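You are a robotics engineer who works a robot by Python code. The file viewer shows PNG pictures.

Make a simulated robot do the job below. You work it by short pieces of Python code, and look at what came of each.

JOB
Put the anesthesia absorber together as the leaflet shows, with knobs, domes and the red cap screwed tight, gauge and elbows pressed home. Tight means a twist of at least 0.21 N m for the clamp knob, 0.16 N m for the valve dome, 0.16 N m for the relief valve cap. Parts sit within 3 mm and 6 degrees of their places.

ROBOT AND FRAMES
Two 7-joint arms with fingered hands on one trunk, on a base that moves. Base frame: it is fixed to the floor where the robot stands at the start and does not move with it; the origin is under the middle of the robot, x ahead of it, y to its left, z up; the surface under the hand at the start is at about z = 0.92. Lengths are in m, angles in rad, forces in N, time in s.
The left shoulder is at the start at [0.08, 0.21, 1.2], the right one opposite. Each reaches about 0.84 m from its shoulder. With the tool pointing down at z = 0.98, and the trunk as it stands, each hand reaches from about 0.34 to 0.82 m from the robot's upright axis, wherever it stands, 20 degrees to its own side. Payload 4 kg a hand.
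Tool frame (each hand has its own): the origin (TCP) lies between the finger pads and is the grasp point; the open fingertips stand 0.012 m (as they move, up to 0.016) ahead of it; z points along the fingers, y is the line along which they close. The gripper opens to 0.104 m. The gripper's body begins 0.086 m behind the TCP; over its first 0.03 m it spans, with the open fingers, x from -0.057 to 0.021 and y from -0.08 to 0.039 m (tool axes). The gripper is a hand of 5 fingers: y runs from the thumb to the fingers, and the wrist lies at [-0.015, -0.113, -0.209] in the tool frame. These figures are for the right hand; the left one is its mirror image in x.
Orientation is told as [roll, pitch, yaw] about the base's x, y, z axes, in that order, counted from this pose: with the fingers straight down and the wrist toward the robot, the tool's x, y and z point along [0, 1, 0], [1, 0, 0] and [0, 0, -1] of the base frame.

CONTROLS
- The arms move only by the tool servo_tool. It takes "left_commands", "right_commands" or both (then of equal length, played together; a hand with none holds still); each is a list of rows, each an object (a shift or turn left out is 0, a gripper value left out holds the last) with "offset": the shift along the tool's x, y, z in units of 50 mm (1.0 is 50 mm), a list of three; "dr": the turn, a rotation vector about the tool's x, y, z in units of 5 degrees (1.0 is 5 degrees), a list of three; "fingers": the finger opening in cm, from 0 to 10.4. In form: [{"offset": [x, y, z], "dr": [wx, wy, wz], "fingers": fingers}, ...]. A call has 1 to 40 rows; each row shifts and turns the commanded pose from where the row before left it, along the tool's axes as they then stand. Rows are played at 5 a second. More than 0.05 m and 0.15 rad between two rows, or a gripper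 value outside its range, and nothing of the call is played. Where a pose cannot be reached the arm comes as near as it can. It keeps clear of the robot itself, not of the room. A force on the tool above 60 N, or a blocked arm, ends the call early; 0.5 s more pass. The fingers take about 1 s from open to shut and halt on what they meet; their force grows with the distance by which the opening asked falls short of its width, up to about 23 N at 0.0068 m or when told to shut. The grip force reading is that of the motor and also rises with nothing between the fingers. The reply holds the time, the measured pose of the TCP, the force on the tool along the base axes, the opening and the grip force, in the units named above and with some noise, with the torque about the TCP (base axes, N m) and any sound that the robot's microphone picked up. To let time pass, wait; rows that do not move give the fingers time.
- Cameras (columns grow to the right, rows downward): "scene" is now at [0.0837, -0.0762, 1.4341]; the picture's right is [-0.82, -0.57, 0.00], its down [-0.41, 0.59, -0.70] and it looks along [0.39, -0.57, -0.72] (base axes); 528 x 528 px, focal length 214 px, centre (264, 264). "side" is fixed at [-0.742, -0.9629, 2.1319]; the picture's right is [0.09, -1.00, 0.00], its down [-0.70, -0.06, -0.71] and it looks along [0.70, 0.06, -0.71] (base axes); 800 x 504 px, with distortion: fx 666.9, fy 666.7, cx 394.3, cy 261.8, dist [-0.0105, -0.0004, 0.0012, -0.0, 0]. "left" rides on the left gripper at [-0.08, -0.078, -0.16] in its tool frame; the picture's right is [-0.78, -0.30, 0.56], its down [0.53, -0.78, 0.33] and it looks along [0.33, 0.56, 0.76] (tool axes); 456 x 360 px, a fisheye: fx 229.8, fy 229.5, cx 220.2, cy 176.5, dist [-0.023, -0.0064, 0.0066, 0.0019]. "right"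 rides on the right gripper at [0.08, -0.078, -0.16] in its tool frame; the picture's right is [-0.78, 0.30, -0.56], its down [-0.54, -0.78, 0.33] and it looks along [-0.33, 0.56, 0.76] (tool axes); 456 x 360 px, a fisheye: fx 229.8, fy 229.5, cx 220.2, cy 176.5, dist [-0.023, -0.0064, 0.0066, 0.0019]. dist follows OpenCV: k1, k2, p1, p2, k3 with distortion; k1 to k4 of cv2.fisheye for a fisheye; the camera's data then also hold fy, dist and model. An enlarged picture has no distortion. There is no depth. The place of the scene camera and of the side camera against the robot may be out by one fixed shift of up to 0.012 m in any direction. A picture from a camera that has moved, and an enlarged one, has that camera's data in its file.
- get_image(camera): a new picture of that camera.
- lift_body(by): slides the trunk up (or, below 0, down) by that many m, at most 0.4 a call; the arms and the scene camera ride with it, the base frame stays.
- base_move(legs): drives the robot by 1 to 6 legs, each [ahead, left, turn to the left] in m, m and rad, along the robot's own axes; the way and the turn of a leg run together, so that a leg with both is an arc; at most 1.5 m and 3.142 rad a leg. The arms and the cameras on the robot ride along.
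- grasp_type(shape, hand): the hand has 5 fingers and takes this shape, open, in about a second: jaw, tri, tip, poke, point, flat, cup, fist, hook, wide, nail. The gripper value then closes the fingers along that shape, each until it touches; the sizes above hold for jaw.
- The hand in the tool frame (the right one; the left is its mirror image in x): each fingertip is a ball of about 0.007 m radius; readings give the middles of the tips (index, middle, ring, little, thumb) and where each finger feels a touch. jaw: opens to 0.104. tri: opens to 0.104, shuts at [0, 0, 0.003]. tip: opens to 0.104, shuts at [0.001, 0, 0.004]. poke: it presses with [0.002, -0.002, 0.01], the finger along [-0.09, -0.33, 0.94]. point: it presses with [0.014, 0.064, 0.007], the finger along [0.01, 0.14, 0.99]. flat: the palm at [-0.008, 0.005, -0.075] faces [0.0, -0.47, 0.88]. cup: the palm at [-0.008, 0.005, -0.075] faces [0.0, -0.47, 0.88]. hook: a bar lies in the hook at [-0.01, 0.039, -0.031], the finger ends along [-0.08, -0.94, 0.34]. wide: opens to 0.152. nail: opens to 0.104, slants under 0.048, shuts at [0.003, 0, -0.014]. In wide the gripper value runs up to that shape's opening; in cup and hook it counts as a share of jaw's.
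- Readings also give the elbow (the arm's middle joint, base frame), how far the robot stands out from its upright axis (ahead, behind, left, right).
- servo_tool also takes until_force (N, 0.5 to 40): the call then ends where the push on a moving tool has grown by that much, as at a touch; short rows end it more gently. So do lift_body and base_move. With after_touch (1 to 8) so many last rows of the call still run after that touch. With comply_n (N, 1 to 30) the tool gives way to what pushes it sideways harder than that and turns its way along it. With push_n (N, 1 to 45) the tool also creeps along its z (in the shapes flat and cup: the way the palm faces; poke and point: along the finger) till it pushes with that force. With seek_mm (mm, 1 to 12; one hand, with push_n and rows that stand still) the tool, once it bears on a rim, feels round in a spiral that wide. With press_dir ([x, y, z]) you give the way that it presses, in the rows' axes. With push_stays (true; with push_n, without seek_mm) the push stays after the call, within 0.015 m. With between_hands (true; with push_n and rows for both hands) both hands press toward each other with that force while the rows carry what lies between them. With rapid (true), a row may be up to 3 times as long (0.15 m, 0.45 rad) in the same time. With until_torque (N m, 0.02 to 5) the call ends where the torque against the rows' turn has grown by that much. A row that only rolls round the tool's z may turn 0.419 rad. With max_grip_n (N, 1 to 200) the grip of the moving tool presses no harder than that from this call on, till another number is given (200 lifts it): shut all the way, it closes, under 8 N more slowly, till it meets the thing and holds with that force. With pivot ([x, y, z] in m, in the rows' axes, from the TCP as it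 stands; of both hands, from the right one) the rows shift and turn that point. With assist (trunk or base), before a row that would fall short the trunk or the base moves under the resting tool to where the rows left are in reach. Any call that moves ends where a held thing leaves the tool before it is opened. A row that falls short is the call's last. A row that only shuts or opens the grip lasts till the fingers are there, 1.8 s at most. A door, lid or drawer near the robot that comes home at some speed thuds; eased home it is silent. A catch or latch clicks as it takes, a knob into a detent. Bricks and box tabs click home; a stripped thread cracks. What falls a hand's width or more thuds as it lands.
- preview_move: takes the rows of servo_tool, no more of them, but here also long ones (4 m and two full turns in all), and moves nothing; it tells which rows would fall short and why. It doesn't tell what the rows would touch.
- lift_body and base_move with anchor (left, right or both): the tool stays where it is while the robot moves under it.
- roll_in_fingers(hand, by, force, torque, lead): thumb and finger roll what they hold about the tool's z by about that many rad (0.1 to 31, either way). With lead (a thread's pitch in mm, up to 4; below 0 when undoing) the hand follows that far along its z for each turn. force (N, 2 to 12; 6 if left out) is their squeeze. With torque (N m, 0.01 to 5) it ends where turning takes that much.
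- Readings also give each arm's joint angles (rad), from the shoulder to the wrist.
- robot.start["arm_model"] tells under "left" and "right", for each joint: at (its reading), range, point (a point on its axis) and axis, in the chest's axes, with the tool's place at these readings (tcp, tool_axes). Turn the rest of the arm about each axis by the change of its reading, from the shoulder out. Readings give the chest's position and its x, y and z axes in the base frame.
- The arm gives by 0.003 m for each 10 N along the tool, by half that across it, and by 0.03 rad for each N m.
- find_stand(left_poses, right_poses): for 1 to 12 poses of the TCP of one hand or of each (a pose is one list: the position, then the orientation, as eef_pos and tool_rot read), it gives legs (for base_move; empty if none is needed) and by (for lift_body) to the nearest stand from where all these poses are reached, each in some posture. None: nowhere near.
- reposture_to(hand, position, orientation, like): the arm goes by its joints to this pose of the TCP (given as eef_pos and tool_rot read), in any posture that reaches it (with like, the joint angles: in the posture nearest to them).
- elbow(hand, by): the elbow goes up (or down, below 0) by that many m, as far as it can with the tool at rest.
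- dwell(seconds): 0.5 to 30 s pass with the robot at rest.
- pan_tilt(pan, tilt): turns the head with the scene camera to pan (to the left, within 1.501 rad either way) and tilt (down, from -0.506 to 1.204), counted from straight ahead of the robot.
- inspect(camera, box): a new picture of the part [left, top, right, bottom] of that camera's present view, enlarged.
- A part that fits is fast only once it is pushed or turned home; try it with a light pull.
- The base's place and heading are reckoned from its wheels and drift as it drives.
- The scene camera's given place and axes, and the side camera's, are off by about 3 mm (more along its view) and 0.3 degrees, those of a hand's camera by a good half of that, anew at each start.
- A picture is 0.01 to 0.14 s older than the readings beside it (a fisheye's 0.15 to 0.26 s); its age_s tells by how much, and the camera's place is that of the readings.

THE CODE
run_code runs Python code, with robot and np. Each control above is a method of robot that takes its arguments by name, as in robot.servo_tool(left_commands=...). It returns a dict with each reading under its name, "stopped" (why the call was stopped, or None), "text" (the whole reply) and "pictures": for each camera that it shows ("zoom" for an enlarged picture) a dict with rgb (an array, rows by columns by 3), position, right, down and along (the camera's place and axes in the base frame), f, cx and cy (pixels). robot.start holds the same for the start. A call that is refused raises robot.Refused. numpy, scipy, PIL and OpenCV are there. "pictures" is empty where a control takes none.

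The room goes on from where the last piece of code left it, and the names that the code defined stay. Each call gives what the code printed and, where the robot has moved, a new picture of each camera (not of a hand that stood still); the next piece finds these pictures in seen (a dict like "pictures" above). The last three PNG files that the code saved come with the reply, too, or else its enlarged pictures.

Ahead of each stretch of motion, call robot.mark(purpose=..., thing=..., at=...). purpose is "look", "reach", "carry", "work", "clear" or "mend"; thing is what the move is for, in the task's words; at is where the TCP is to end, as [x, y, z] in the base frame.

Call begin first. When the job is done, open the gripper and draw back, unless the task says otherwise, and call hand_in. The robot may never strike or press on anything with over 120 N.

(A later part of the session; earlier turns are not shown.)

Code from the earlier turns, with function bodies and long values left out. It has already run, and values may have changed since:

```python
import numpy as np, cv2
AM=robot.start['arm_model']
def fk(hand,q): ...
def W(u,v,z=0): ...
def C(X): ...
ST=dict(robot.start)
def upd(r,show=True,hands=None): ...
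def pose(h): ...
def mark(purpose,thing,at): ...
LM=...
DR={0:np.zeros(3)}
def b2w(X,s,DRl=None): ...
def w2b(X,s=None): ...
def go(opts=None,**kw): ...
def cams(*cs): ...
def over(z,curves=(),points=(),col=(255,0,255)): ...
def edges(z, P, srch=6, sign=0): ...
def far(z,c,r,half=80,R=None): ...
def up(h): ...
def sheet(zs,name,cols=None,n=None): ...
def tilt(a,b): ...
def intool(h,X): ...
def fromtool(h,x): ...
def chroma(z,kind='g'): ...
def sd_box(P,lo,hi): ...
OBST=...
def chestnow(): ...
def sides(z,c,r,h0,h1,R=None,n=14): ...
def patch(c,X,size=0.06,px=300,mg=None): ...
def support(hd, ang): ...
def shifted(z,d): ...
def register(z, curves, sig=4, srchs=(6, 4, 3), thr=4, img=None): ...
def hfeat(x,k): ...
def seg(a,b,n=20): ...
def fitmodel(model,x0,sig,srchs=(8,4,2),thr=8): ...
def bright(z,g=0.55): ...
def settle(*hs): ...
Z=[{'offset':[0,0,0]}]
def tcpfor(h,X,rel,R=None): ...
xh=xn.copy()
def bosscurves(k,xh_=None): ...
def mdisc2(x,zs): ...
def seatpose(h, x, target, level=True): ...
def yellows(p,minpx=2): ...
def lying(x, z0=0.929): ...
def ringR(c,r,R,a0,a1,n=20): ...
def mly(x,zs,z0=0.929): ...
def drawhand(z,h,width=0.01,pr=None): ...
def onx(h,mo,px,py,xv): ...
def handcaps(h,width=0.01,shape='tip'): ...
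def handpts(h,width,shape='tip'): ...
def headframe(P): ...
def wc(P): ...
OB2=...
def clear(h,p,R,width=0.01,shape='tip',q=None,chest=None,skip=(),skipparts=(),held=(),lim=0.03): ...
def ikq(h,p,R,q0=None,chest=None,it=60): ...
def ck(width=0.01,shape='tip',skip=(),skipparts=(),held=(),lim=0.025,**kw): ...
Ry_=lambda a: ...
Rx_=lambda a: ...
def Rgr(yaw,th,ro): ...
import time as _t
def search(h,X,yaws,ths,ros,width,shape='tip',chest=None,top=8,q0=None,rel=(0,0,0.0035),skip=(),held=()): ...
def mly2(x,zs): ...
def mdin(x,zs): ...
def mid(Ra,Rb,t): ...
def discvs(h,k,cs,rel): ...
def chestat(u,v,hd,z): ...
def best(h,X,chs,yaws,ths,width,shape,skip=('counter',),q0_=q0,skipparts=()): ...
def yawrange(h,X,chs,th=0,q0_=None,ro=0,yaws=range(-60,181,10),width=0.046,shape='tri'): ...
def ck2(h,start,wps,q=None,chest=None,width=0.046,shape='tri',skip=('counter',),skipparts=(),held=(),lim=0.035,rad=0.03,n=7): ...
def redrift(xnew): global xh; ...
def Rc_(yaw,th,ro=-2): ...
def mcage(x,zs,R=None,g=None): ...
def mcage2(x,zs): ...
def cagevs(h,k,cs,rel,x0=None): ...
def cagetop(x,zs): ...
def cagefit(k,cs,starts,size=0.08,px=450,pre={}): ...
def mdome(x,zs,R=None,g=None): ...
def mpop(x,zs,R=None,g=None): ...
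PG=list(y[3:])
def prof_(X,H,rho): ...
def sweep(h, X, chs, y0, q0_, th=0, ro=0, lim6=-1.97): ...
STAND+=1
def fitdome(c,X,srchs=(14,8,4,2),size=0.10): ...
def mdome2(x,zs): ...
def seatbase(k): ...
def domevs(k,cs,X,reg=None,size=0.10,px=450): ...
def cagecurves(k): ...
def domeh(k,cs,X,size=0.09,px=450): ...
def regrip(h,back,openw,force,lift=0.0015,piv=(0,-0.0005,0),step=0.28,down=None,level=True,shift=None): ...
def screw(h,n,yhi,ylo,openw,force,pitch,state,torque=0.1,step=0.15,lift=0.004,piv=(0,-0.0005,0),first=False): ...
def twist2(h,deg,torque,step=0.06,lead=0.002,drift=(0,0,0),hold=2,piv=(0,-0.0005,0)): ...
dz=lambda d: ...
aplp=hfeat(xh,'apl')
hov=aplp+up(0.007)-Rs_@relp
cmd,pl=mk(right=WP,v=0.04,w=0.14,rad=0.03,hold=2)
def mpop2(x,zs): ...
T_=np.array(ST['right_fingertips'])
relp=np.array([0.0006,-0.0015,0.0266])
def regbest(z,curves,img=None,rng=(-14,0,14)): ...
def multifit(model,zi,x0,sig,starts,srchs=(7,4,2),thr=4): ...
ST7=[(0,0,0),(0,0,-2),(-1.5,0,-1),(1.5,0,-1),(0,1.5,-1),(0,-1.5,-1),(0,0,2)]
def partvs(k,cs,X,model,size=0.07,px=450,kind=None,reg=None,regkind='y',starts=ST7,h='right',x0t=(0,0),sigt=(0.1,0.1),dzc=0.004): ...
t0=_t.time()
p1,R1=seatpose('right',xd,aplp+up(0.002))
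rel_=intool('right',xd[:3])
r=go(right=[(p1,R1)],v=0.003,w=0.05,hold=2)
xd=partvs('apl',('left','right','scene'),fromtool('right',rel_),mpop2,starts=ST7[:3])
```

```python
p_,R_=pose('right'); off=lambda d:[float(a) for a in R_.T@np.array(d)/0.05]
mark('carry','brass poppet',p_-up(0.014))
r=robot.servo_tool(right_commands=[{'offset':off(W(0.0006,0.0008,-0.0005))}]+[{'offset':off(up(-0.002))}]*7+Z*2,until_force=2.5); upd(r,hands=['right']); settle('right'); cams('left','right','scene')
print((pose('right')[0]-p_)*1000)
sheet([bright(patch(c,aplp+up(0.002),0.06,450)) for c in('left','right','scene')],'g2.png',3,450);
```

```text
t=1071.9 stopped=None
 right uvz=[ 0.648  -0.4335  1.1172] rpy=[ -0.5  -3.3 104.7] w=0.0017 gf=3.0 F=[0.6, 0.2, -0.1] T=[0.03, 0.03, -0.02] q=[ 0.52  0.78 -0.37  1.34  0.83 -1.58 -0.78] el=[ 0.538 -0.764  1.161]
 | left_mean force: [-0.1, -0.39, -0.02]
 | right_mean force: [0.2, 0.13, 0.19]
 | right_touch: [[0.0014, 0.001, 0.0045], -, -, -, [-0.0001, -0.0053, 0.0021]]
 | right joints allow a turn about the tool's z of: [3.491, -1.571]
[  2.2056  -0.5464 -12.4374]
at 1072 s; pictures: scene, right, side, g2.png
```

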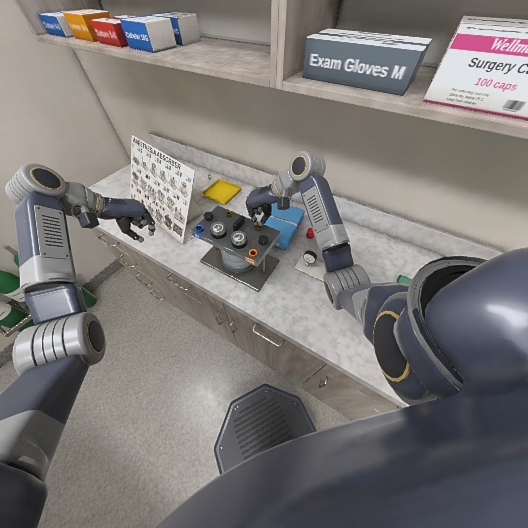

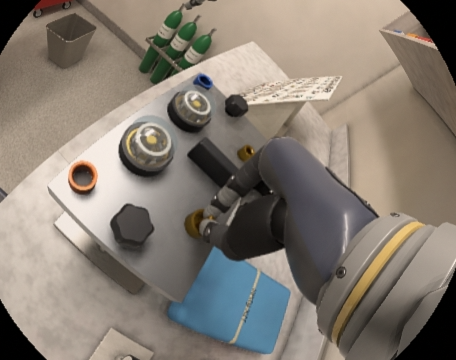

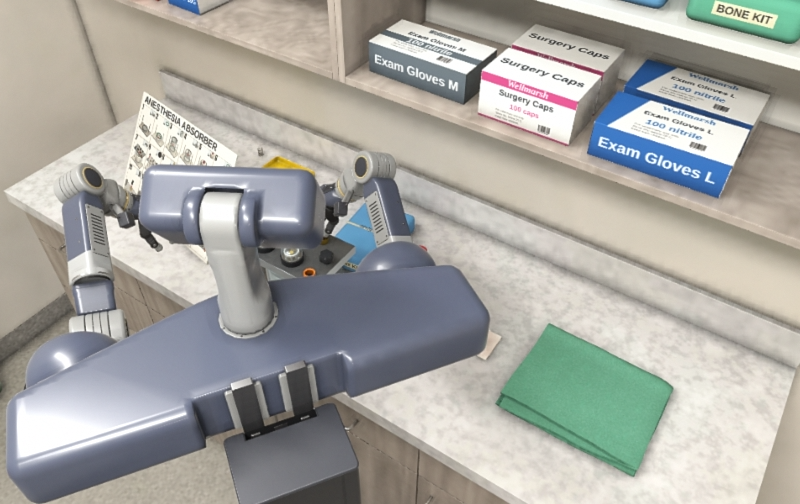

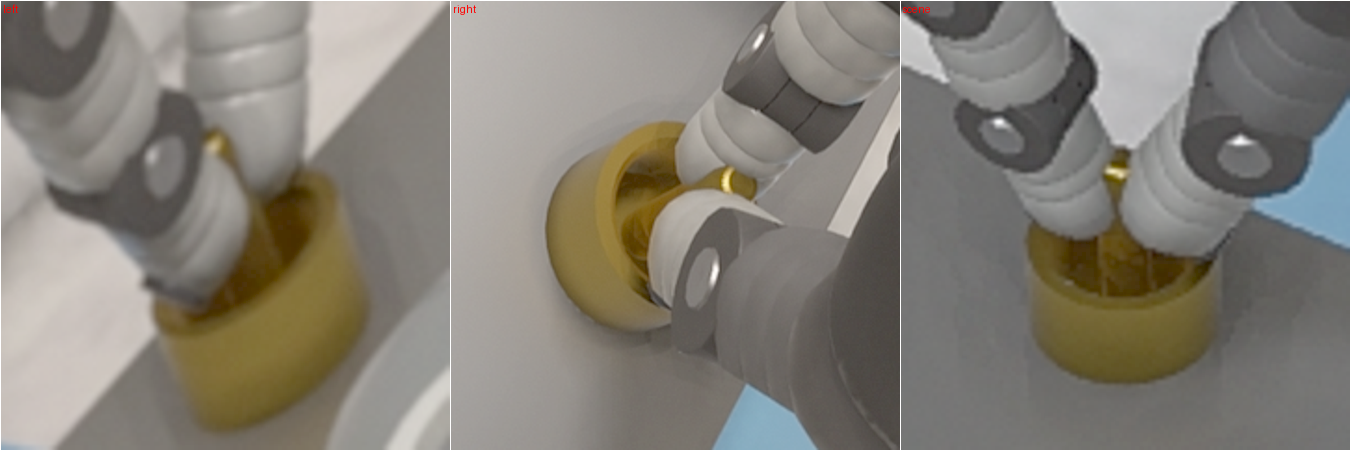

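```python
p_,R_=pose('right'); mark('clear','brass poppet',p_+up(0.04))
r=robot.servo_tool(right_commands=[{'fingers':2.0},{'offset':off(up(0.004))},{'offset':off(up(0.012))},{'offset':off(up(0.016))},{'offset':off(up(0.01))}]+Z*2); upd(r,hands=['right']); settle('right'); cams()
def mstem(x,zs):
    R=tilt(x[3],x[4]); n=R[:,2]; o=[]
    for z in zs: o+=[(z,far(z,x[:3]+n*PG[3],PG[2]*0.85,60,R))]+[(z,P) for P in sides(z,x[:3],PG[2],0.013,PG[3]-0.002,R,n=14)]
    return o
xd=partvs('apl',('left','right','scene'),aplp-up(0.0148),mstem,starts=ST7[:2],dzc=0.012,size=0.05)
```

```text
t=1074.4 stopped=None
 right uvz=[ 0.6494 -0.4346  1.1599] rpy=[ -0.5  -3.7 104.6] w=0.0163 gf=0.1 F=[-0.7, -1.1, 0.7] T=[0.01, -0.02, -0.01] q=[ 0.51  0.86 -0.35  1.36  0.85 -1.66 -0.72] el=[ 0.553 -0.748  1.183]
 | left_mean force: [0.44, -0.07, 0.18]
 | right_mean force: [-0.17, 0.11, -0.2]
 | right joints allow a turn about the tool's z of: [3.316, -1.396]
  shift left [16.6 18.8] (49, 0.11) 7.5
  shift right [13.9 -6.1] (68, 0.13) 17.3
  shift scene [-3.6 -7.1] (77, 0.25) 13.0
part-boss uvz mm [ -0.5  -1.4 -14.9] tilt [-2.8  2.2] (154, 0.22, np.float64(16.3)) in tool [ 0.0029 -0.0086  0.0729]
at 1074 s; pictures: scene, right, side, g2.png
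```

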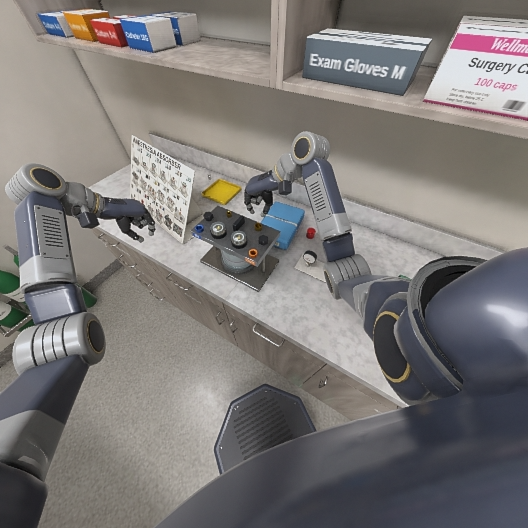

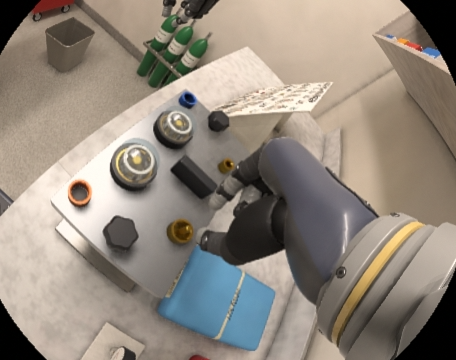

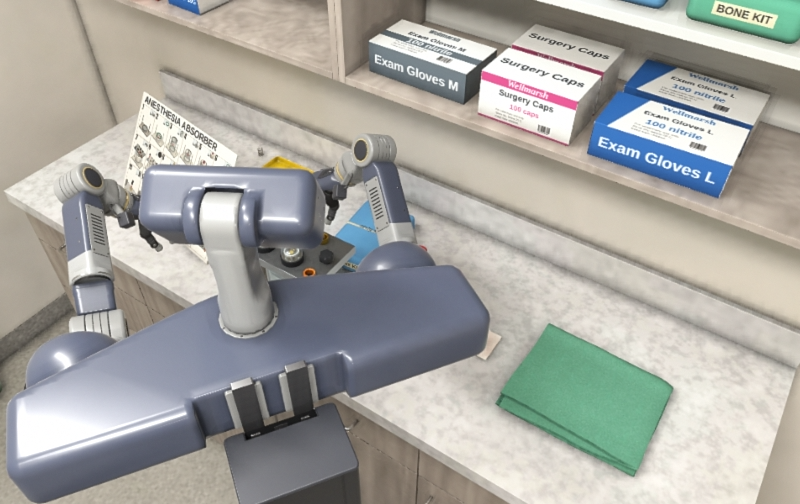

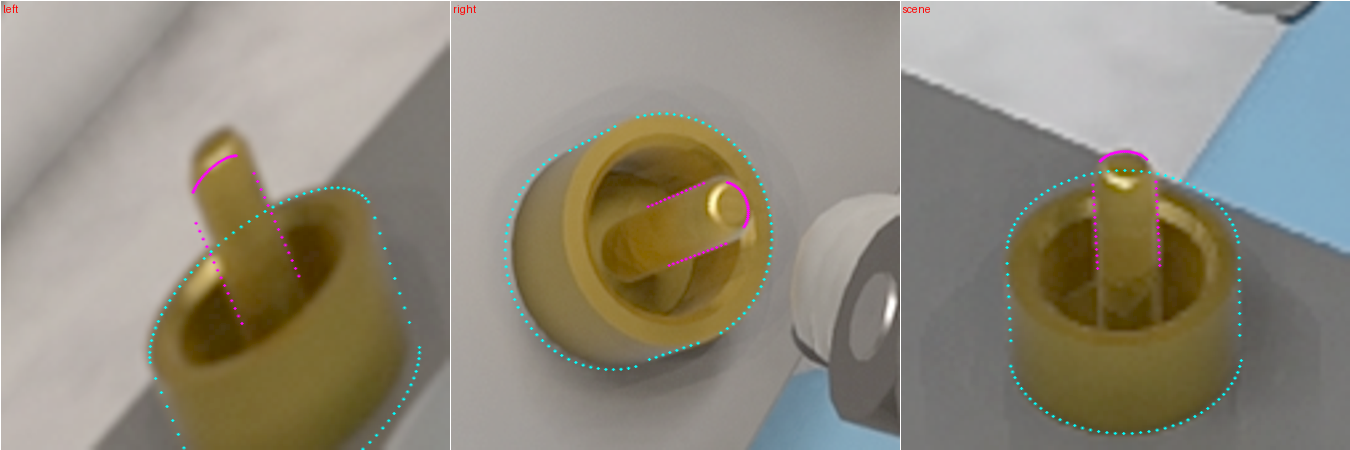

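```python
spr=w2b(LM['spring']); print(C(LM['spring']),C(spr))
zs=[patch('side',spr-up(0.01),0.05,450),patch('scene',spr-up(0.01),0.06,450),patch('side',spr-up(0.01),0.35,450)]
sheet(zs,'g2.png',3,450)
for k in('lTL','lBL','lBR','lTR'): print(k,C(LM[k]))
```

```text
[0.9715 0.0812 0.9407] [0.9673 0.0944 0.9407]
lTL [0.7583 0.2585 1.183 ]
lBL [0.612 0.286 0.922]
lBR [ 0.546 -0.125  0.922]
lTR [ 0.6884 -0.1547  1.1828]
at 1074 s; pictures: g2.png
```

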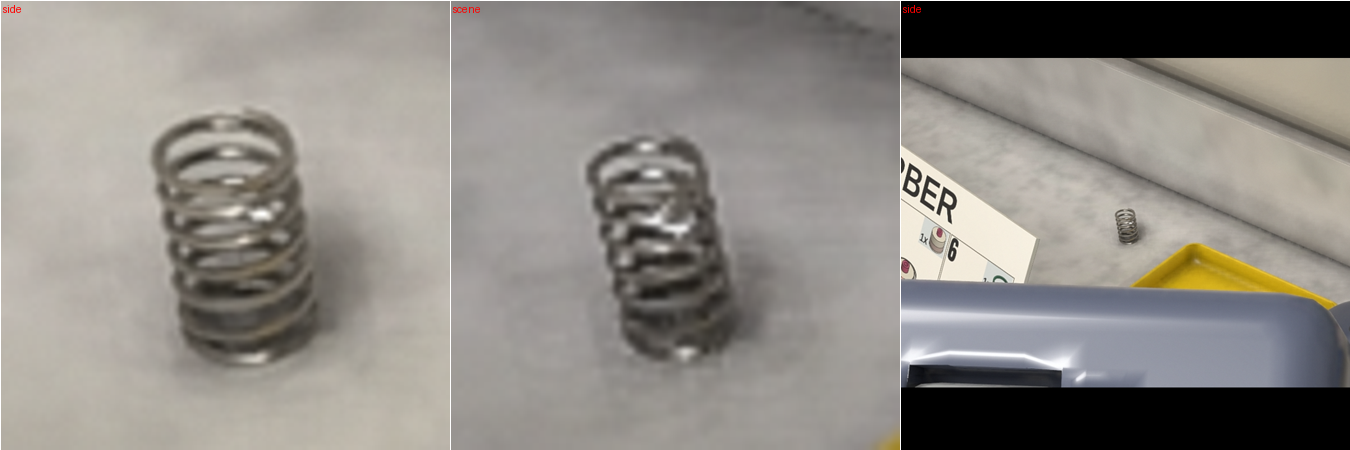

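```python
from scipy.optimize import minimize
_fa=np.array([0.546,-0.125,0.92]); _f1=np.array([0.066,0.411,0]); _f1/=np.linalg.norm(_f1); _f2=np.array([_f1[1],-_f1[0],0]); _FR=np.array([_f1,_f2,[0,0,1]]).T
def leafframe(Pw): return (Pw-_fa)@_FR
def strutd(Pw):
    Q=leafframe(Pw); d1=sd_box(Q,[0.075,0.05,-0.01],[0.345,0.195,0.235]); n=np.array([0.23,0.065]); n/=np.linalg.norm(n)
    return np.maximum(d1,(Q[:,1]-0.195)*n[0]+Q[:,2]*n[1])
OB2['strut']=lambda P:strutd(wc(P)); OB2['foot']=lambda P:sd_box(leafframe(wc(P)),[-0.005,0,-0.02],[0.42,0.198,0.003])
OB2['tray']=lambda P:sd_box(wc(P),[0.80,-0.17,0.9],[0.99,0.035,0.935])
OB2.pop('wall',None)
def clearv(h,p,R,P,shape,width=0.03,keys=('leaflet','strut','splash','wall2','shelf','head','b_seatL','b_seatR','knobL','knobR','fin','leftwall')):
    X,r,nm=handpts(h,width,shape); X=p+X@R.T; A=np.r_[seg(P[1],P[3],8),seg(P[3],P[5],10)]
    Xa=np.r_[X,A]; ra=np.r_[r,[0.058]*8,np.linspace(0.05,0.038,10)]; fing=np.r_[np.isin(nm,['tips','index','thumb']),[False]*18]
    o=[]
    for k in keys:
        d=OB2[k](Xa)-ra+(0.012*fing if k=='splash' else 0); o+=[d[:len(X)].min(),d[len(X):len(X)+8].min(),d[len(X)+8:].min()]
    dc=OB2['counter'](Xa)-ra; dt=OB2['tray'](Xa)-ra
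    return np.array(o),np.array([dc[:len(X)][nm!='tips'].min()+0.016,dc[len(X):].min(),dt.min()+0.012])
def optsp(h,x0,shape='tip',need=0.025,wp=2.0,umax=0.145,vmax=0.5):
    rg=np.array(AM[h]['range']); SPt=spr.copy(); SPt[2]=0.936
    def un_(x):
        c,Rc=chestat(x[7],x[8],np.degrees(x[9]),x[10]); p,R,P,A=fk(h,x[:7]); return Rc@p+c-up(0.004),Rc@R,P@Rc.T+c
    def ineq(x):
        p,R,P=un_(x); a,b=clearv(h,p,R,P,shape); return np.r_[a,b]-need
    def obj(x):
        R=un_(x)[1]; return R[2,0]**2+wp*R[2,1]**2
    b=[(a+0.08,b_-0.08) for a,b_ in rg]+[(0,umax),(-0.7,vmax),(-1.8,1.8),(1.05,1.46)]; b[3]=(0.3,2.4)
    s=minimize(obj,x0,constraints=[{'type':'eq','fun':lambda x:(lambda t:t[0]+t[1][:,2]*0.0035-SPt)(un_(x))*10},{'type':'ineq','fun':lambda x:ineq(x)*10}],bounds=b,method='SLSQP',options={'maxiter':80})
    p,R,P=un_(s.x)
    print(h,s.success,'minc %.3f'%(ineq(s.x).min()+need),'stand',s.x[7:9].round(3),round(np.degrees(s.x[9])),s.x[10].round(2),'q',s.x[:7].round(2),'xz %.0f yz %.0f'%(np.degrees(np.arcsin(R[2,0])),np.degrees(np.arcsin(R[2,1]))),'yaz %.0f'%np.degrees(np.arctan2(C(R[:,1])[1],C(R[:,1])[0])),'wrist',C(P[5]).round(2),'elbow',C(P[3]).round(2))
    return s.x,p,R
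t0=_t.time()
sols=[optsp('left',np.r_[q_,0.13,v_,np.radians(hd),z_]) for q_,v_,hd,z_ in(([0.72,1.56,-1.75,0.47,2.76,-0.75,-2.04],0.335,-45,1.10),([0.3,1.3,-1.0,0.6,1.8,-0.8,-1.2],0.38,-65,1.15),([0.0,1.0,-0.5,0.5,1.0,-0.9,-0.8],0.35,-65,1.3),([0.0,1.2,-2.3,0.6,-2.6,0.8,0.3],0.1,-65,1.4))]
sols+=[optsp('right',np.r_[q_,0.13,v_,np.radians(hd),z_]) for q_,v_,hd,z_ in(([0.6,1.0,-0.5,0.4,0.9,-0.6,-1.0],-0.25,65,1.3),([0.6,1.2,-1.5,0.5,2,-0.6,-1.5],-0.2,65,1.25))]
print(_t.time()-t0)
```

```text
left True minc 0.025 stand [0.145 0.397] -68 1.11 q [ 1.13  1.58 -1.41  0.49  1.95 -1.06 -1.14] xz 14 yz 6 yaz -86 wrist [0.92 0.23 1.14] elbow [0.67 0.4  1.11]
left False minc -0.022 stand [ 0.145 -0.154] 59 1.05 q [-1.27  1.   -0.38  1.09 -0.8  -1.06  0.3 ] xz 38 yz 34 yaz -19 wrist [ 0.45 -0.18  1.02] elbow [ 0.24 -0.02  0.87]
left False minc 0.023 stand [0.126 0.031] 9 1.42 q [-1.2   0.66  0.16  0.94 -0.42 -1.11 -0.39] xz 28 yz -15 yaz -65 wrist [ 0.44 -0.13  1.2 ] elbow [0.26 0.11 1.17]
left False minc 0.022 stand [ 0.009 -0.107] 1 1.06 q [-0.6   1.65 -2.16  0.83 -2.45  1.93  0.01] xz -67 yz 16 yaz 89 wrist [ 0.4  -0.31  0.98] elbow [ 0.35 -0.04  1.1 ]
right False minc -0.065 stand [0.031 0.253] 14 1.08 q [ 0.68 -0.37 -0.22  2.15  2.75  0.32  2.08] xz -77 yz 6 yaz 31 wrist [0.32 0.05 0.89] elbow [0.05 0.12 0.81]
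right False minc 0.025 stand [ 0.145 -0.484] 70 1.43 q [ 1.79 -0.4  -1.66  1.16  1.4   0.49 -2.42] xz -40 yz 16 yaz 77 wrist [ 0.36 -0.16  1.07] elbow [ 0.26 -0.43  1.15]
34.290854692459106
at 1074 s; pictures: none, as the robot has not moved
```

```python
print([round(support(h,0),3) for h in(0,-22,-45,-55,-68,-80,-90)])
def optsp2(h,x0,shape='tri',need=0.03,wp=3.0,ulim=0.405,hdfix=None,vmin=-1):
    rg=np.array(AM[h]['range']); SPt=spr.copy(); SPt[2]=0.936
    def un_(x):
        c,Rc=chestat(x[7],x[8],np.degrees(x[9]),x[10]); p,R,P,A=fk(h,x[:7]); return Rc@p+c-up(0.004),Rc@R,P@Rc.T+c
    def wst(x): return np.r_[C(b2w(W(x[7],x[8],0),STAND))[:2],np.degrees(x[9]+DR[STAND][2])]
    def ineq(x):
        p,R,P=un_(x); a,b=clearv(h,p,R,P,shape,keys=('leaflet','strut','splash','wall2','shelf')); u,v,hd=wst(x)
        return np.r_[a[:6]-need,a[6:]-0.025,b-0.025,ulim-u-support(hd,0),0.80-v-support(hd,90),v-vmin]
    def obj(x):
        R=un_(x)[1]; return R[2,0]**2+wp*R[2,1]**2
    b=[(a+0.08,b_-0.08) for a,b_ in rg]+[(0,0.2),(0,0.6),(-1.8,0) if hdfix is None else (np.radians(hdfix-1),np.radians(hdfix+1)),(1.08,1.46)]; b[3]=(0.35,2.4)
    s=minimize(obj,x0,constraints=[{'type':'eq','fun':lambda x:(lambda t:t[0]+t[1][:,2]*0.0035-SPt)(un_(x))*10},{'type':'ineq','fun':lambda x:ineq(x)*10}],bounds=b,method='SLSQP',options={'maxiter':80})
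    p,R,P=un_(s.x)
    print(s.success,need,'minc %.3f'%(ineq(s.x).min()),'world stand',wst(s.x).round(3),s.x[10].round(2),'q',s.x[:7].round(2),'xz %.0f yz %.0f'%(np.degrees(np.arcsin(R[2,0])),np.degrees(np.arcsin(R[2,1]))),'yaz %.0f'%np.degrees(np.arctan2(C(R[:,1])[1],C(R[:,1])[0])),'wrist',C(P[5]).round(2),'elbow',C(P[3]).round(2))
    return s.x,p,R
x0=sols[0][0]
S2=[optsp2('left',x0,need=n) for n in(0.025,0.035,0.045)]+[optsp2('left',x0,need=0.035,hdfix=h_) for h_ in(-45,-88)]+[optsp2('left',x0,need=0.035,ulim=0.43,vmin=0.47)]
```

```text
[np.float64(0.263), np.float64(0.285), np.float64(0.263), np.float64(0.278), np.float64(0.285), np.float64(0.278), np.float64(0.263)]
True 0.025 minc -0.000 world stand [  0.142   0.481 -90.   ] 1.08 q [ 1.51  1.57 -1.28  0.48  1.88 -0.96 -1.08] xz 15 yz 14 yaz -79 wrist [0.89 0.24 1.12] elbow [0.64 0.4  1.07]
True 0.035 minc -0.000 world stand [  0.142   0.499 -90.   ] 1.08 q [ 1.51  1.56 -1.35  0.51  1.96 -0.87 -1.04] xz 14 yz 17 yaz -77 wrist [0.89 0.25 1.11] elbow [0.64 0.42 1.07]
True 0.045 minc -0.000 world stand [  0.141   0.502 -89.879] 1.08 q [ 1.49  1.55 -1.35  0.43  2.15 -0.9  -1.23] xz 13 yz 21 yaz -80 wrist [0.9  0.27 1.1 ] elbow [0.64 0.42 1.07]
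True 0.035 minc -0.000 world stand [  0.141   0.326 -45.178] 1.08 q [ 0.72  1.56 -1.37  0.51  1.98 -0.84 -1.03] xz 14 yz 18 yaz -75 wrist [0.89 0.25 1.1 ] elbow [0.64 0.42 1.07]
False 0.035 minc -0.001 world stand [  0.142   0.148 -89.999] 1.38 q [ 1.71  1.37 -2.49  0.42  1.95 -0.74  1.22] xz -6 yz -12 yaz 44 wrist [0.89 0.07 1.17] elbow [0.64 0.12 1.33]
True 0.035 minc -0.000 world stand [  0.167   0.483 -90.   ] 1.08 q [ 1.51  1.57 -1.24  0.53  1.82 -1.06 -1.08] xz 15 yz 9 yaz -84 wrist [0.91 0.24 1.13] elbow [0.67 0.41 1.07]
at 1074 s; pictures: none, as the robot has not moved
```

```python
import inspect as _I
import time
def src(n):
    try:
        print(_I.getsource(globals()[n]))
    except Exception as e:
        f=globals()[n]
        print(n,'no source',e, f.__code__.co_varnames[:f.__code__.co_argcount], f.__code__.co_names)
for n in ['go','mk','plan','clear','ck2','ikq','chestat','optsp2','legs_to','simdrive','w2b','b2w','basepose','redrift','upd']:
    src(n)
```

```text
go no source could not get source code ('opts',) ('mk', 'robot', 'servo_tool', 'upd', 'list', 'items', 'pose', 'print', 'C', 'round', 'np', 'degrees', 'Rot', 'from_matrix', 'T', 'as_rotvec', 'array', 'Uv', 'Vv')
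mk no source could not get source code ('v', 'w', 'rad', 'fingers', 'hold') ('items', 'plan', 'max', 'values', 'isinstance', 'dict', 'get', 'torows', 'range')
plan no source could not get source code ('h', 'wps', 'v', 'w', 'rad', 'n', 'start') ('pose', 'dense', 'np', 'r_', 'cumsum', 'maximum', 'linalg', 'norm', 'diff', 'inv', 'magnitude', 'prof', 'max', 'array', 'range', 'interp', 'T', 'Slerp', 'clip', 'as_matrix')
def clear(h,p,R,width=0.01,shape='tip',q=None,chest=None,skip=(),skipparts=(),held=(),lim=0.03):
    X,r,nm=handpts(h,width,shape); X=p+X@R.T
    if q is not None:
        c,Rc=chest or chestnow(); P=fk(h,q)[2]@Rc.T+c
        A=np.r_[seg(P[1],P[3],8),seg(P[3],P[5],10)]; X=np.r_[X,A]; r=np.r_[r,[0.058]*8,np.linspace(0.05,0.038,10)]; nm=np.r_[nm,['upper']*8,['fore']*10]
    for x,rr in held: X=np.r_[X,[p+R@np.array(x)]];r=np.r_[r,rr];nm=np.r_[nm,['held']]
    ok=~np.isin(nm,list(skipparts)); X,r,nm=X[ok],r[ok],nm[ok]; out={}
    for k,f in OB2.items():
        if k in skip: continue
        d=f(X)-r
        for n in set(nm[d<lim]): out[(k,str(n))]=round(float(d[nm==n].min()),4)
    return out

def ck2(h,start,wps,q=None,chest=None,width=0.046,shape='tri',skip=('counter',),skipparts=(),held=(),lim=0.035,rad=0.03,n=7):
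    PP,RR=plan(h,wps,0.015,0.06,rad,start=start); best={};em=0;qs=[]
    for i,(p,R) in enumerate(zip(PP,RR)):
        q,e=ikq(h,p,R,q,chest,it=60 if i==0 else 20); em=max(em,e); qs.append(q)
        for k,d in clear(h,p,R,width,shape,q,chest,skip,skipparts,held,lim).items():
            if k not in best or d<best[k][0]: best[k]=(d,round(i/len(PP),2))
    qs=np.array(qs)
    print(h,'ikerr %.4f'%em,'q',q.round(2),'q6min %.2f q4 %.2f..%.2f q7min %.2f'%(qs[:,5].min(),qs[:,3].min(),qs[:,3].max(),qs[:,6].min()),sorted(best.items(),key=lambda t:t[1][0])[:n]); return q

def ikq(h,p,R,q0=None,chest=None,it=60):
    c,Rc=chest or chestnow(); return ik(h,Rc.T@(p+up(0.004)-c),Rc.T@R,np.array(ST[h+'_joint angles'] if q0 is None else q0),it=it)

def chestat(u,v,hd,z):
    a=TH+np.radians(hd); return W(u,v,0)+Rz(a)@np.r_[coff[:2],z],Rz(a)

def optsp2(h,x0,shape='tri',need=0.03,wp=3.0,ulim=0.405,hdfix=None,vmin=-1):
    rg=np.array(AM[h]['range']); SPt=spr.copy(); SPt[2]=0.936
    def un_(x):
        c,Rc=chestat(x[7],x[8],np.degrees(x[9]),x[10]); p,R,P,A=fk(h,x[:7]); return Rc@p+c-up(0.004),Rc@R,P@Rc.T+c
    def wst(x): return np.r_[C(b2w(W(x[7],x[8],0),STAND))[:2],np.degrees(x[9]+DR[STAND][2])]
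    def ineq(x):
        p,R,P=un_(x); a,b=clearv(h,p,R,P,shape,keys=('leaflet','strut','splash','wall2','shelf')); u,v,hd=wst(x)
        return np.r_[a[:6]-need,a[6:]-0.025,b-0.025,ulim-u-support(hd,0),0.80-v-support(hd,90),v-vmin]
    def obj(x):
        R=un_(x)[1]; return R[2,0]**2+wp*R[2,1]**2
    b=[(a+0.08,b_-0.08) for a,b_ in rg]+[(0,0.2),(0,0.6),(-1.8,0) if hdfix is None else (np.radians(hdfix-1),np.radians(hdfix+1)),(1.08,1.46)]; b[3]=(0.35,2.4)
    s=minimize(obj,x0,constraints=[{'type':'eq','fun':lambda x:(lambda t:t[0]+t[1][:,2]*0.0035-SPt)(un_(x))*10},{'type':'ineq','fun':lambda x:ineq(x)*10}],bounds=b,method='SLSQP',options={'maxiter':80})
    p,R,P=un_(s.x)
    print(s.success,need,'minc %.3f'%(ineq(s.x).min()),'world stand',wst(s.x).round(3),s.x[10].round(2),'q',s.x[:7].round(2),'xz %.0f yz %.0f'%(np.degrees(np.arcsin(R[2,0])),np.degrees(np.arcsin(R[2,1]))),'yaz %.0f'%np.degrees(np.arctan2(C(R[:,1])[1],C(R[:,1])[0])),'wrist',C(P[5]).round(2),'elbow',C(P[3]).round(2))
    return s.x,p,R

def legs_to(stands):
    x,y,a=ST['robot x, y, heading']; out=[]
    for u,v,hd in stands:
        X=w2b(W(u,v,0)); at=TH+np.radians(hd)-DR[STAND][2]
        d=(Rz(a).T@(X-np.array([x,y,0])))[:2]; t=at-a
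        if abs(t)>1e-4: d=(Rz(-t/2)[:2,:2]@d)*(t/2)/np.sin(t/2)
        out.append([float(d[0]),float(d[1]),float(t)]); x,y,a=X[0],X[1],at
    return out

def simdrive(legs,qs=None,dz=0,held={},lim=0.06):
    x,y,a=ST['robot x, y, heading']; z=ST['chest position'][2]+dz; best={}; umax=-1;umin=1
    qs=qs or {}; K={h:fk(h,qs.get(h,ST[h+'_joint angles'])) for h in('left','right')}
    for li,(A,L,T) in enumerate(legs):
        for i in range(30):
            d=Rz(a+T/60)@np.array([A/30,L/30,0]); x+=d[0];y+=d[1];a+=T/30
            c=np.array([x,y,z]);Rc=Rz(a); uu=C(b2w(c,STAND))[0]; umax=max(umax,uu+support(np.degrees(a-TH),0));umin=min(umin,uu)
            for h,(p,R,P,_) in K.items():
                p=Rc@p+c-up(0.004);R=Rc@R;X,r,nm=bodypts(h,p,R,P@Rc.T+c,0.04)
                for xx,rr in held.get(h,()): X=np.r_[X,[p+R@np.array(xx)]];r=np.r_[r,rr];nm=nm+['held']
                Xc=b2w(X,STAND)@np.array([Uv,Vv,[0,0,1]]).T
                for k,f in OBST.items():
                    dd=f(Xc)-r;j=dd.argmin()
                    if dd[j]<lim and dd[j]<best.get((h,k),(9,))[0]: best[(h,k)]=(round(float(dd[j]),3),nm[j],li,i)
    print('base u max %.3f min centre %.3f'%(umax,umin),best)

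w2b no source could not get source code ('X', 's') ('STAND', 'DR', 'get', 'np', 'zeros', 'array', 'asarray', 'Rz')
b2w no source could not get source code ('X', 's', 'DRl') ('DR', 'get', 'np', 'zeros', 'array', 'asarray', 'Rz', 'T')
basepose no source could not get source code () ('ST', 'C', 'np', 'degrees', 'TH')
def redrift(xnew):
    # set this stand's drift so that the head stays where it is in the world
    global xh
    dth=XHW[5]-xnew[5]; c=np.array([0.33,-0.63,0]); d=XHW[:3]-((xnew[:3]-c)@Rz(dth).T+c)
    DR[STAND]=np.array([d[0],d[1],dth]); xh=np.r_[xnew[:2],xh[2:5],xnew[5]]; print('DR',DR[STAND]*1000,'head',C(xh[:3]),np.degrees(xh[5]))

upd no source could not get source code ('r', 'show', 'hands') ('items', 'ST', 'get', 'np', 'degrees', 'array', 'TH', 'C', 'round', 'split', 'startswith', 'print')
at 1074 s; pictures: none, as the robot has not moved
```

```python
from PIL import Image
for c in ['scene','side']:
    r=robot.get_image(camera=c)
    Image.fromarray(r['pictures'][c]['rgb']).save(f'/tmp/now_{c}.png')
print(r['text'][:1500])
```

```text
taken
at 1074 s; pictures: now_scene.png, now_side.png
```

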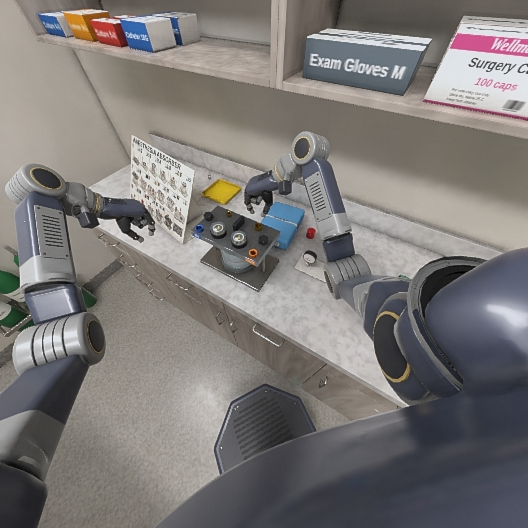

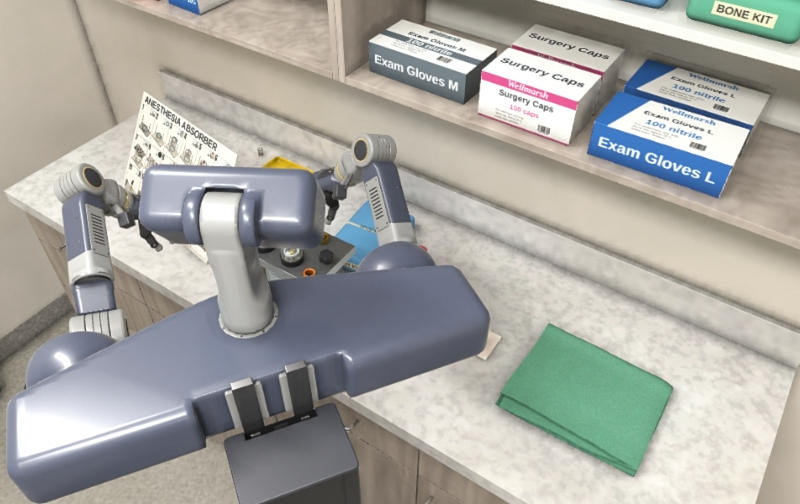

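```python
import os,glob
print(sorted(glob.glob('/tmp/*.png'),key=os.path.getmtime)[:30])
r=robot.inspect(camera='side',box=[215,120,335,200]); Image.fromarray(r['pictures']['zoom']['rgb']).save('/tmp/z1.png')
r=robot.inspect(camera='scene',box=[120,130,260,250]); Image.fromarray(r['pictures']['zoom']['rgb']).save('/tmp/z2.png')
print(OB2.keys()); print(OBST.keys())
print(C(spr), C(b2w(spr,STAND)), C(LM['spring']))
print(S2 if not isinstance(S2,dict) else S2.keys())
print(AM['left']['range'])
print(ST.keys())
```

```text
['/tmp/now_scene.png', '/tmp/now_side.png']
dict_keys(['head', 'plate', 'can', 'fin', 'rodL', 'knobL', 'rodR', 'knobR', 'b_seatL', 'b_seatR', 'b_apl', 'b_gauge', 'b_blue', 'b_orange', 'counter', 'shelf', 'wall2', 'leaflet', 'spay', 'strut', 'leftwall', 'gauge', 'elbB', 'elbO', 'board', 'foot', 'splash', 'tray'])
dict_keys(['counter', 'shelf', 'wall', 'wall2', 'rodL', 'rodR', 'leaflet', 'spay', 'gauge', 'canister', 'strut', 'leftwall', 'head', 'fin'])
[0.9673 0.0944 0.9407] [0.9715 0.0812 0.9407] [0.9715 0.0812 0.9407]
[(array([ 1.5067,  1.5657, -1.2751,  0.4827,  1.8776, -0.9581, -1.0767,  0.1294,  0.4773, -1.5502,  1.08  ]), array([ 0.8892, -0.3896,  0.9393]), array([[ 0.9366, -0.2986,  0.1835],
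       [-0.2362, -0.9246, -0.2989],
       [ 0.259 ,  0.2366, -0.9365]])), (array([ 1.5062,  1.5632, -1.3463,  0.5139,  1.9574, -0.8651, -1.0369,  0.129 ,  0.4948, -1.5502,  1.08  ]), array([ 0.8893, -0.3895,  0.9392]), array([[ 0.9498, -0.2612,  0.172 ],
       [-0.1914, -0.9203, -0.3411],
       [ 0.2474,  0.2911, -0.9242]])), (array([ 1.4903,  1.5538, -1.3544,  0.4273,  2.1479, -0.904 , -1.226 ,  0.1287,  0.4978, -1.5481,  1.08  ]), array([ 0.8895, -0.3892,  0.9392]), array([[ 0.9424, -0.3151,  0.1118],
       [-0.2459, -0.8797, -0.4071],
       [ 0.2266,  0.3562, -0.9065]])), (array([ 0.7235,  1.5612, -1.3656,  0.514 ,  1.977 , -0.8373, -1.0252,  0.1322,  0.3224, -0.7679,  1.08  ]), array([ 0.8893, -0.3894,  0.9392]), array([[ 0.955 , -0.2415,  0.1724],
       [-0.1695, -0.9209, -0.3511],
       [ 0.2435,  0.3061, -0.9203]])), (array([ 1.7054,  1.3748, -2.4856,  0.4228,  1.9498, -0.7448,  1.2165,  0.1364,  0.1442, -1.5502,  1.3758]), array([ 0.8893, -0.3901,  0.9408]), array([[-0.2663,  0.9484, -0.1718],
       [ 0.9584,  0.2416, -0.1518],
       [-0.1025, -0.2051, -0.9734]])), (array([ 1.5078,  1.5723, -1.2443,  0.5313,  1.8159, -1.0605, -1.0778,  0.1543,  0.4793, -1.5502,  1.08  ]), array([ 0.8893, -0.3898,  0.9393]), array([[ 0.906 , -0.3847,  0.1763],
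       [-0.3377, -0.9083, -0.2467],
       [ 0.2551,  0.164 , -0.9529]]))]
[[-1.8675, 1.8675], [-1.15192, 2.16421], [-2.56563, 2.56563], [0.03491, 2.56563], [-2.86234, 2.86234], [-2.00713, 2.00713], [-3.00197, 3.00197]]
dict_keys(['stopped', 'text', 'clock', 'left_eef_pos', 'left_tool_rot', 'left_wrist_force', 'left_wrist_torque', 'left_gripper_width', 'left_gripper_force', 'left_shape', 'left_fingertips', 'left_joint angles', 'left_elbow', 'right_eef_pos', 'right_tool_rot', 'right_wrist_force', 'right_wrist_torque', 'right_gripper_width', 'right_gripper_force', 'right_shape', 'right_fingertips', 'right_joint angles', 'right_elbow', 'trunk travel left (down, up)', 'robot x, y, heading', 'stands out', 'chest position', 'chest axes', 'head pan, tilt', 'pictures', 'arm_model', "left joints allow a turn about the tool's z of", "right joints allow a turn about the tool's z of", 'right_touch', 'stopped in row 11 (right hand)', 'left_mean force', 'right_mean force', 'stopped in row 8 (right hand)', 'stopped in row 5 (right hand)', 'stopped in row 10 (right hand)', 'stopped in row 9 (right hand)', 'stopped in row 7 (right hand)', 'left_touch', 'stopped in row 24 (right hand)', 'stopped in row 24 (left hand)', 'cut short', 'stopped in row 11 (left hand)', 'stopped in row 9 (left hand)', 'fingers rolled', 'strokes', 'stopped in row 10 (left hand)', 'stopped in row 17 (left hand)', 'stopped in row 2 (left hand)', 'stopped in row 1 (right hand)', 'stopped in row 8 (left hand)', 'heard', 'stopped in row 2 (right hand)', 'stopped in row 3 (right hand)', 'stopped in row 31 (right hand)'])
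at 1074 s; pictures: z1.png, z2.png
```

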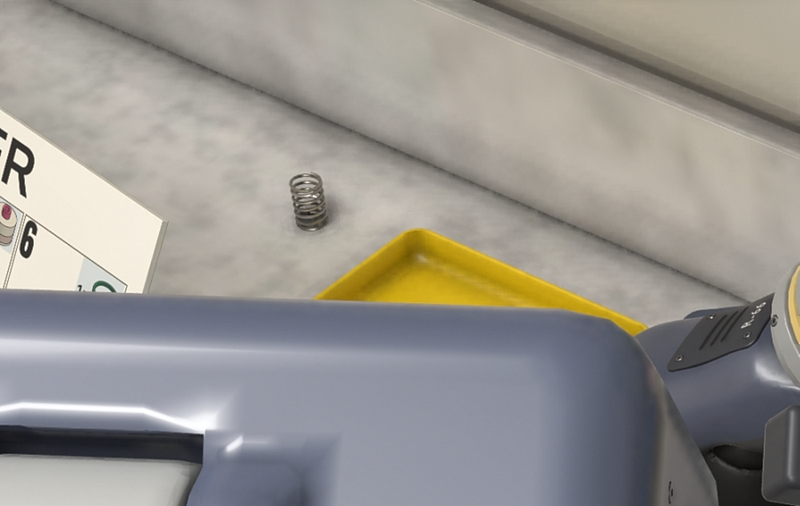

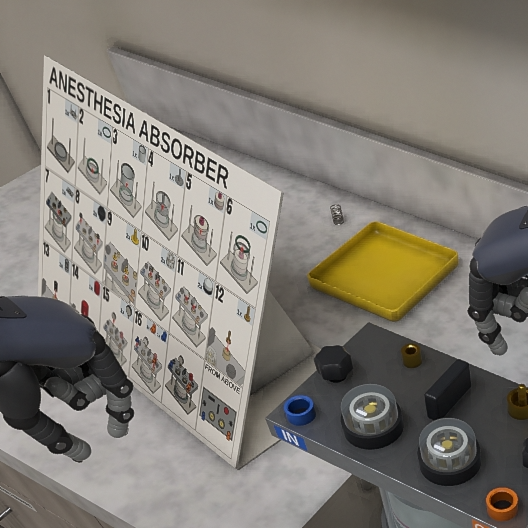

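```python
def optsp3(h,x0,shape='tri',need=0.025,wp=3.0,ulim=0.41,vb=(-0.9,0.1),hb=(-1.8,1.8)):
    rg=np.array(AM[h]['range']); SPt=spr.copy(); SPt[2]=0.936
    def un_(x):
        c,Rc=chestat(x[7],x[8],np.degrees(x[9]),x[10]); p,R,P,A=fk(h,x[:7]); return Rc@p+c-up(0.004),Rc@R,P@Rc.T+c
    def wst(x): return np.r_[C(b2w(W(x[7],x[8],0),STAND))[:2],np.degrees(x[9]+DR[STAND][2])]
    def ineq(x):
        p,R,P=un_(x); a,b=clearv(h,p,R,P,shape,keys=('leaflet','strut','splash','wall2','shelf','head','knobL','b_seatL','b_gauge','fin')); u,v,hd=wst(x)
        return np.r_[a[:6]-need,a[6:]-0.025,b-0.025,ulim-u-support(hd,0)]
    def obj(x):
        R=un_(x)[1]; return R[2,0]**2+wp*R[2,1]**2
    b=[(a+0.08,b_-0.08) for a,b_ in rg]+[(0,0.2),vb,hb,(1.08,1.5)]; b[3]=(0.3,2.4)
    s=minimize(obj,x0,constraints=[{'type':'eq','fun':lambda x:(lambda t:t[0]+t[1][:,2]*0.0035-SPt)(un_(x))*10},{'type':'ineq','fun':lambda x:ineq(x)*10}],bounds=b,method='SLSQP',options={'maxiter':60})
    p,R,P=un_(s.x)
    print(h,s.success,'minc %.3f'%(ineq(s.x).min()),'err %.3f'%np.linalg.norm(p+R[:,2]*0.0035-SPt),'stand',wst(s.x).round(3),s.x[10].round(2),'q',s.x[:7].round(2),'xz %.0f yz %.0f'%(np.degrees(np.arcsin(R[2,0])),np.degrees(np.arcsin(R[2,1]))),'yaz %.0f'%np.degrees(np.arctan2(C(R[:,1])[1],C(R[:,1])[0])),'wrist',C(P[5]).round(2),'elbow',C(P[3]).round(2))
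    return s.x,p,R
t0=time.time(); S3=[]
for h,q0_,st in [('right',[0.7,1.4,-1.0,0.5,1.5,-0.9,-1.0],(0.14,-0.3,0.8,1.3)),('right',[1.4,1.4,-1.0,0.5,1.5,-0.9,-1.0],(0.14,-0.42,1.55,1.3)),('right',[1.3,1.2,-0.3,0.5,0.8,-1.2,-0.5],(0.14,-0.3,1.55,1.4)),
                 ('left',[1.6,1.3,-0.3,0.5,0.8,-1.2,-0.5],(0.14,-0.2,-0.8,1.35))]:
    S3.append(optsp3(h,np.r_[q0_,st])); print(round(time.time()-t0))
```

```text
right False minc -0.018 err 0.487 stand [  0.009  -0.077 -24.988] 1.4 q [-0.63  0.32  0.13  0.78  1.97 -0.71 -2.73] xz -31 yz 38 yaz 74 wrist [ 0.35 -0.26  1.  ] elbow [ 0.07 -0.29  1.11]
4
right False minc -0.002 err 0.016 stand [ 0.127  0.064 60.495] 1.3 q [ 1.33  1.65 -2.49  0.91  2.34 -0.31 -0.68] xz -21 yz -5 yaz 51 wrist [0.85 0.05 1.16] elbow [ 0.63 -0.05  1.34]
8
right True minc -0.000 err 0.000 stand [ 0.147 -0.147 90.   ] 1.33 q [ 1.62  1.48 -2.37  0.69  2.22 -0.39 -0.88] xz -26 yz -9 yaz 68 wrist [0.86 0.05 1.15] elbow [ 0.65 -0.09  1.32]
12
left True minc -0.000 err 0.000 stand [  0.145  -0.044 -45.861] 1.36 q [ 0.85  1.37 -2.49  0.39  1.66 -0.96  1.61] xz -0 yz -1 yaz 58 wrist [0.9  0.01 1.16] elbow [0.65 0.08 1.31]
16
at 1074 s; pictures: none, as the robot has not moved
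```

```python
S4=[]
for need in (0.025,0.035,0.045,0.055):
    S4.append(optsp3('right',S3[2][0].copy(),need=need,ulim=0.428,hb=(1.55,1.61)))
for need in (0.025,0.035,0.045):
    x0=S3[2][0].copy(); x0[9]=0.8; x0[8]=0.0; x0[0]=0.85
    S4.append(optsp3('right',x0,need=need,ulim=0.428,hb=(0.775,0.83),vb=(-0.9,0.2)))
for need in (0.035,0.045):
    S4.append(optsp3('left',S3[3][0].copy(),need=need,ulim=0.428,vb=(-0.9,0.2)))
print(AM['right']['range']); print(np.round(AM['right']['point'],3)); print(np.round(AM['right']['axis'],2)); print(AM['right']['at'])
print(ST['trunk travel left (down, up)'],ST['chest position'],ST['stands out'])
```

```text
right True minc -0.000 err 0.000 stand [ 0.165 -0.136 90.   ] 1.35 q [ 1.66  1.32 -2.18  0.34  2.78 -0.85 -1.79] xz -15 yz -2 yaz 87 wrist [ 0.92 -0.01  1.15] elbow [ 0.66 -0.09  1.29]
right True minc -0.000 err 0.000 stand [ 0.165 -0.16  90.   ] 1.35 q [ 1.65  1.38 -2.28  0.49  2.78 -0.65 -1.63] xz -18 yz -4 yaz 83 wrist [0.9  0.   1.15] elbow [ 0.67 -0.11  1.3 ]
right True minc -0.000 err 0.000 stand [ 0.165 -0.146 90.   ] 1.34 q [ 1.62  1.43 -2.4   0.53  2.78 -0.63 -1.55] xz -19 yz -9 yaz 82 wrist [0.9  0.02 1.16] elbow [ 0.67 -0.08  1.32]
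right False minc -0.002 err 0.003 stand [ 0.166 -0.095 90.   ] 1.37 q [ 1.65  1.41 -2.49  0.52  2.74 -0.61 -1.49] xz -18 yz -15 yaz 79 wrist [0.9  0.05 1.17] elbow [ 0.67 -0.04  1.34]
right False minc -0.000 err 0.000 stand [ 0.165 -0.073 45.009] 1.3 q [ 0.61  1.45 -2.31  0.37  2.6  -0.73 -1.31] xz -18 yz -10 yaz 83 wrist [0.91 0.03 1.16] elbow [ 0.67 -0.12  1.28]
right False minc -0.000 err 0.000 stand [ 0.164  0.097 45.35 ] 1.35 q [ 1.03  1.4  -2.3   0.54  2.78 -0.68 -1.74] xz -19 yz -6 yaz 82 wrist [0.9  0.01 1.16] elbow [ 0.66 -0.07  1.31]
right False minc -0.000 err 0.000 stand [ 0.162  0.074 46.377] 1.35 q [ 0.92  1.41 -2.41  0.48  2.78 -0.72 -1.65] xz -18 yz -12 yaz 84 wrist [0.91 0.03 1.17] elbow [ 0.66 -0.05  1.32]
left True minc -0.000 err 0.000 stand [  0.163  -0.088 -44.49 ] 1.38 q [ 0.88  1.31 -2.49  0.4   1.59 -0.95  1.7 ] xz -0 yz 0 yaz 63 wrist [0.9  0.   1.15] elbow [0.66 0.05 1.32]
left True minc -0.000 err 0.000 stand [  0.165  -0.046 -45.   ] 1.4 q [ 0.93  1.34 -2.49  0.49  1.69 -0.74  1.3 ] xz 2 yz -7 yaz 39 wrist [0.89 0.05 1.16] elbow [0.66 0.11 1.35]
[[-1.8675, 1.8675], [-1.15192, 2.16421], [-2.56563, 2.56563], [0.03491, 2.56563], [-2.86234, 2.86234], [-2.00713, 2.00713], [-3.00197, 3.00197]]
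[[ 0.077 -0.208  0.071]
 [ 0.077 -0.208  0.001]
 [ 0.086 -0.295 -0.018]
 [ 0.097 -0.497 -0.08 ]
 [ 0.137 -0.474  0.006]
 [ 0.231 -0.469  0.187]
 [ 0.274 -0.469  0.132]]
[[ 0.   -0.   -1.  ]
 [-1.   -0.1  -0.  ]
 [ 0.1  -0.97 -0.21]
 [-0.87 -0.19  0.46]
 [ 0.46  0.03  0.89]
 [ 0.02 -1.    0.02]
 [ 0.6  -0.   -0.8 ]]
[1.47166, 1.35595, -0.48904, 1.74062, 1.39399, -2.01324, 0.02758]
[-0.766, 0.074] [-0.2659, -0.7706, 1.3898] [0.711, 0.27, 0.278, 0.385]
at 1074 s; pictures: none, as the robot has not moved
```

```python
def armaxes(h,q=None,chest=None):
    q=np.array(ST[h+'_joint angles'] if q is None else q); c,Rc=chest or chestnow(); p,R,P,A=fk(h,q); P=P@Rc.T+c; A=np.array(A)@Rc.T
    return P,A
P,A=armaxes('right'); print(C(P[1]),C(P[3]),C(P[5]),C(np.array(ST['right_elbow'])))
print('upper len',np.dot(P[3]-P[1],A[2]),'off',np.linalg.norm(np.cross(P[3]-P[1],A[2])),'fore len',np.dot(P[5]-P[3],A[4]),'off',np.linalg.norm(np.cross(P[5]-P[3],A[4])))
zs=[]
for h,c in (('right','scene'),('left','scene'),('right','side'),('left','side')):
    P,A=armaxes(h); mid_=(P[3]+P[5])/2
    z=patch(c,mid_,0.5,500); cam=np.array(z['position']); a=A[4]; n=np.cross(a,mid_-cam); n/=np.linalg.norm(n)
    cur=[seg(P[5]-a*0.28+n*s,P[5]+n*s,15) for s in (-0.045,0,0.045)]
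    zs.append(over(over(z,cur),[seg(P[3]-A[3]*0.06,P[3]+A[3]*0.06,7),seg(P[5]-A[5]*0.05,P[5]+A[5]*0.05,5)],col=(0,255,255)))
    print(h,c,'view dir vs elbow axis',np.degrees(np.arccos(abs(np.dot(np.cross(a,n),A[3])))).round())
sheet(zs,'g2.png',2,500)
```

```text
[ 0.3621 -0.8465  1.3905] [ 0.5542 -0.748   1.1812] [ 0.6919 -0.5545  1.3654] [ 0.5532 -0.7483  1.1828]
upper len 0.2999962209777601 off 0.02000072685132382 fore len 0.29994858962797494 off 0.01990121254207686
right scene view dir vs elbow axis 77.0
left scene view dir vs elbow axis 65.0
right side view dir vs elbow axis 85.0
left side view dir vs elbow axis 86.0
at 1074 s; pictures: g2.png
```

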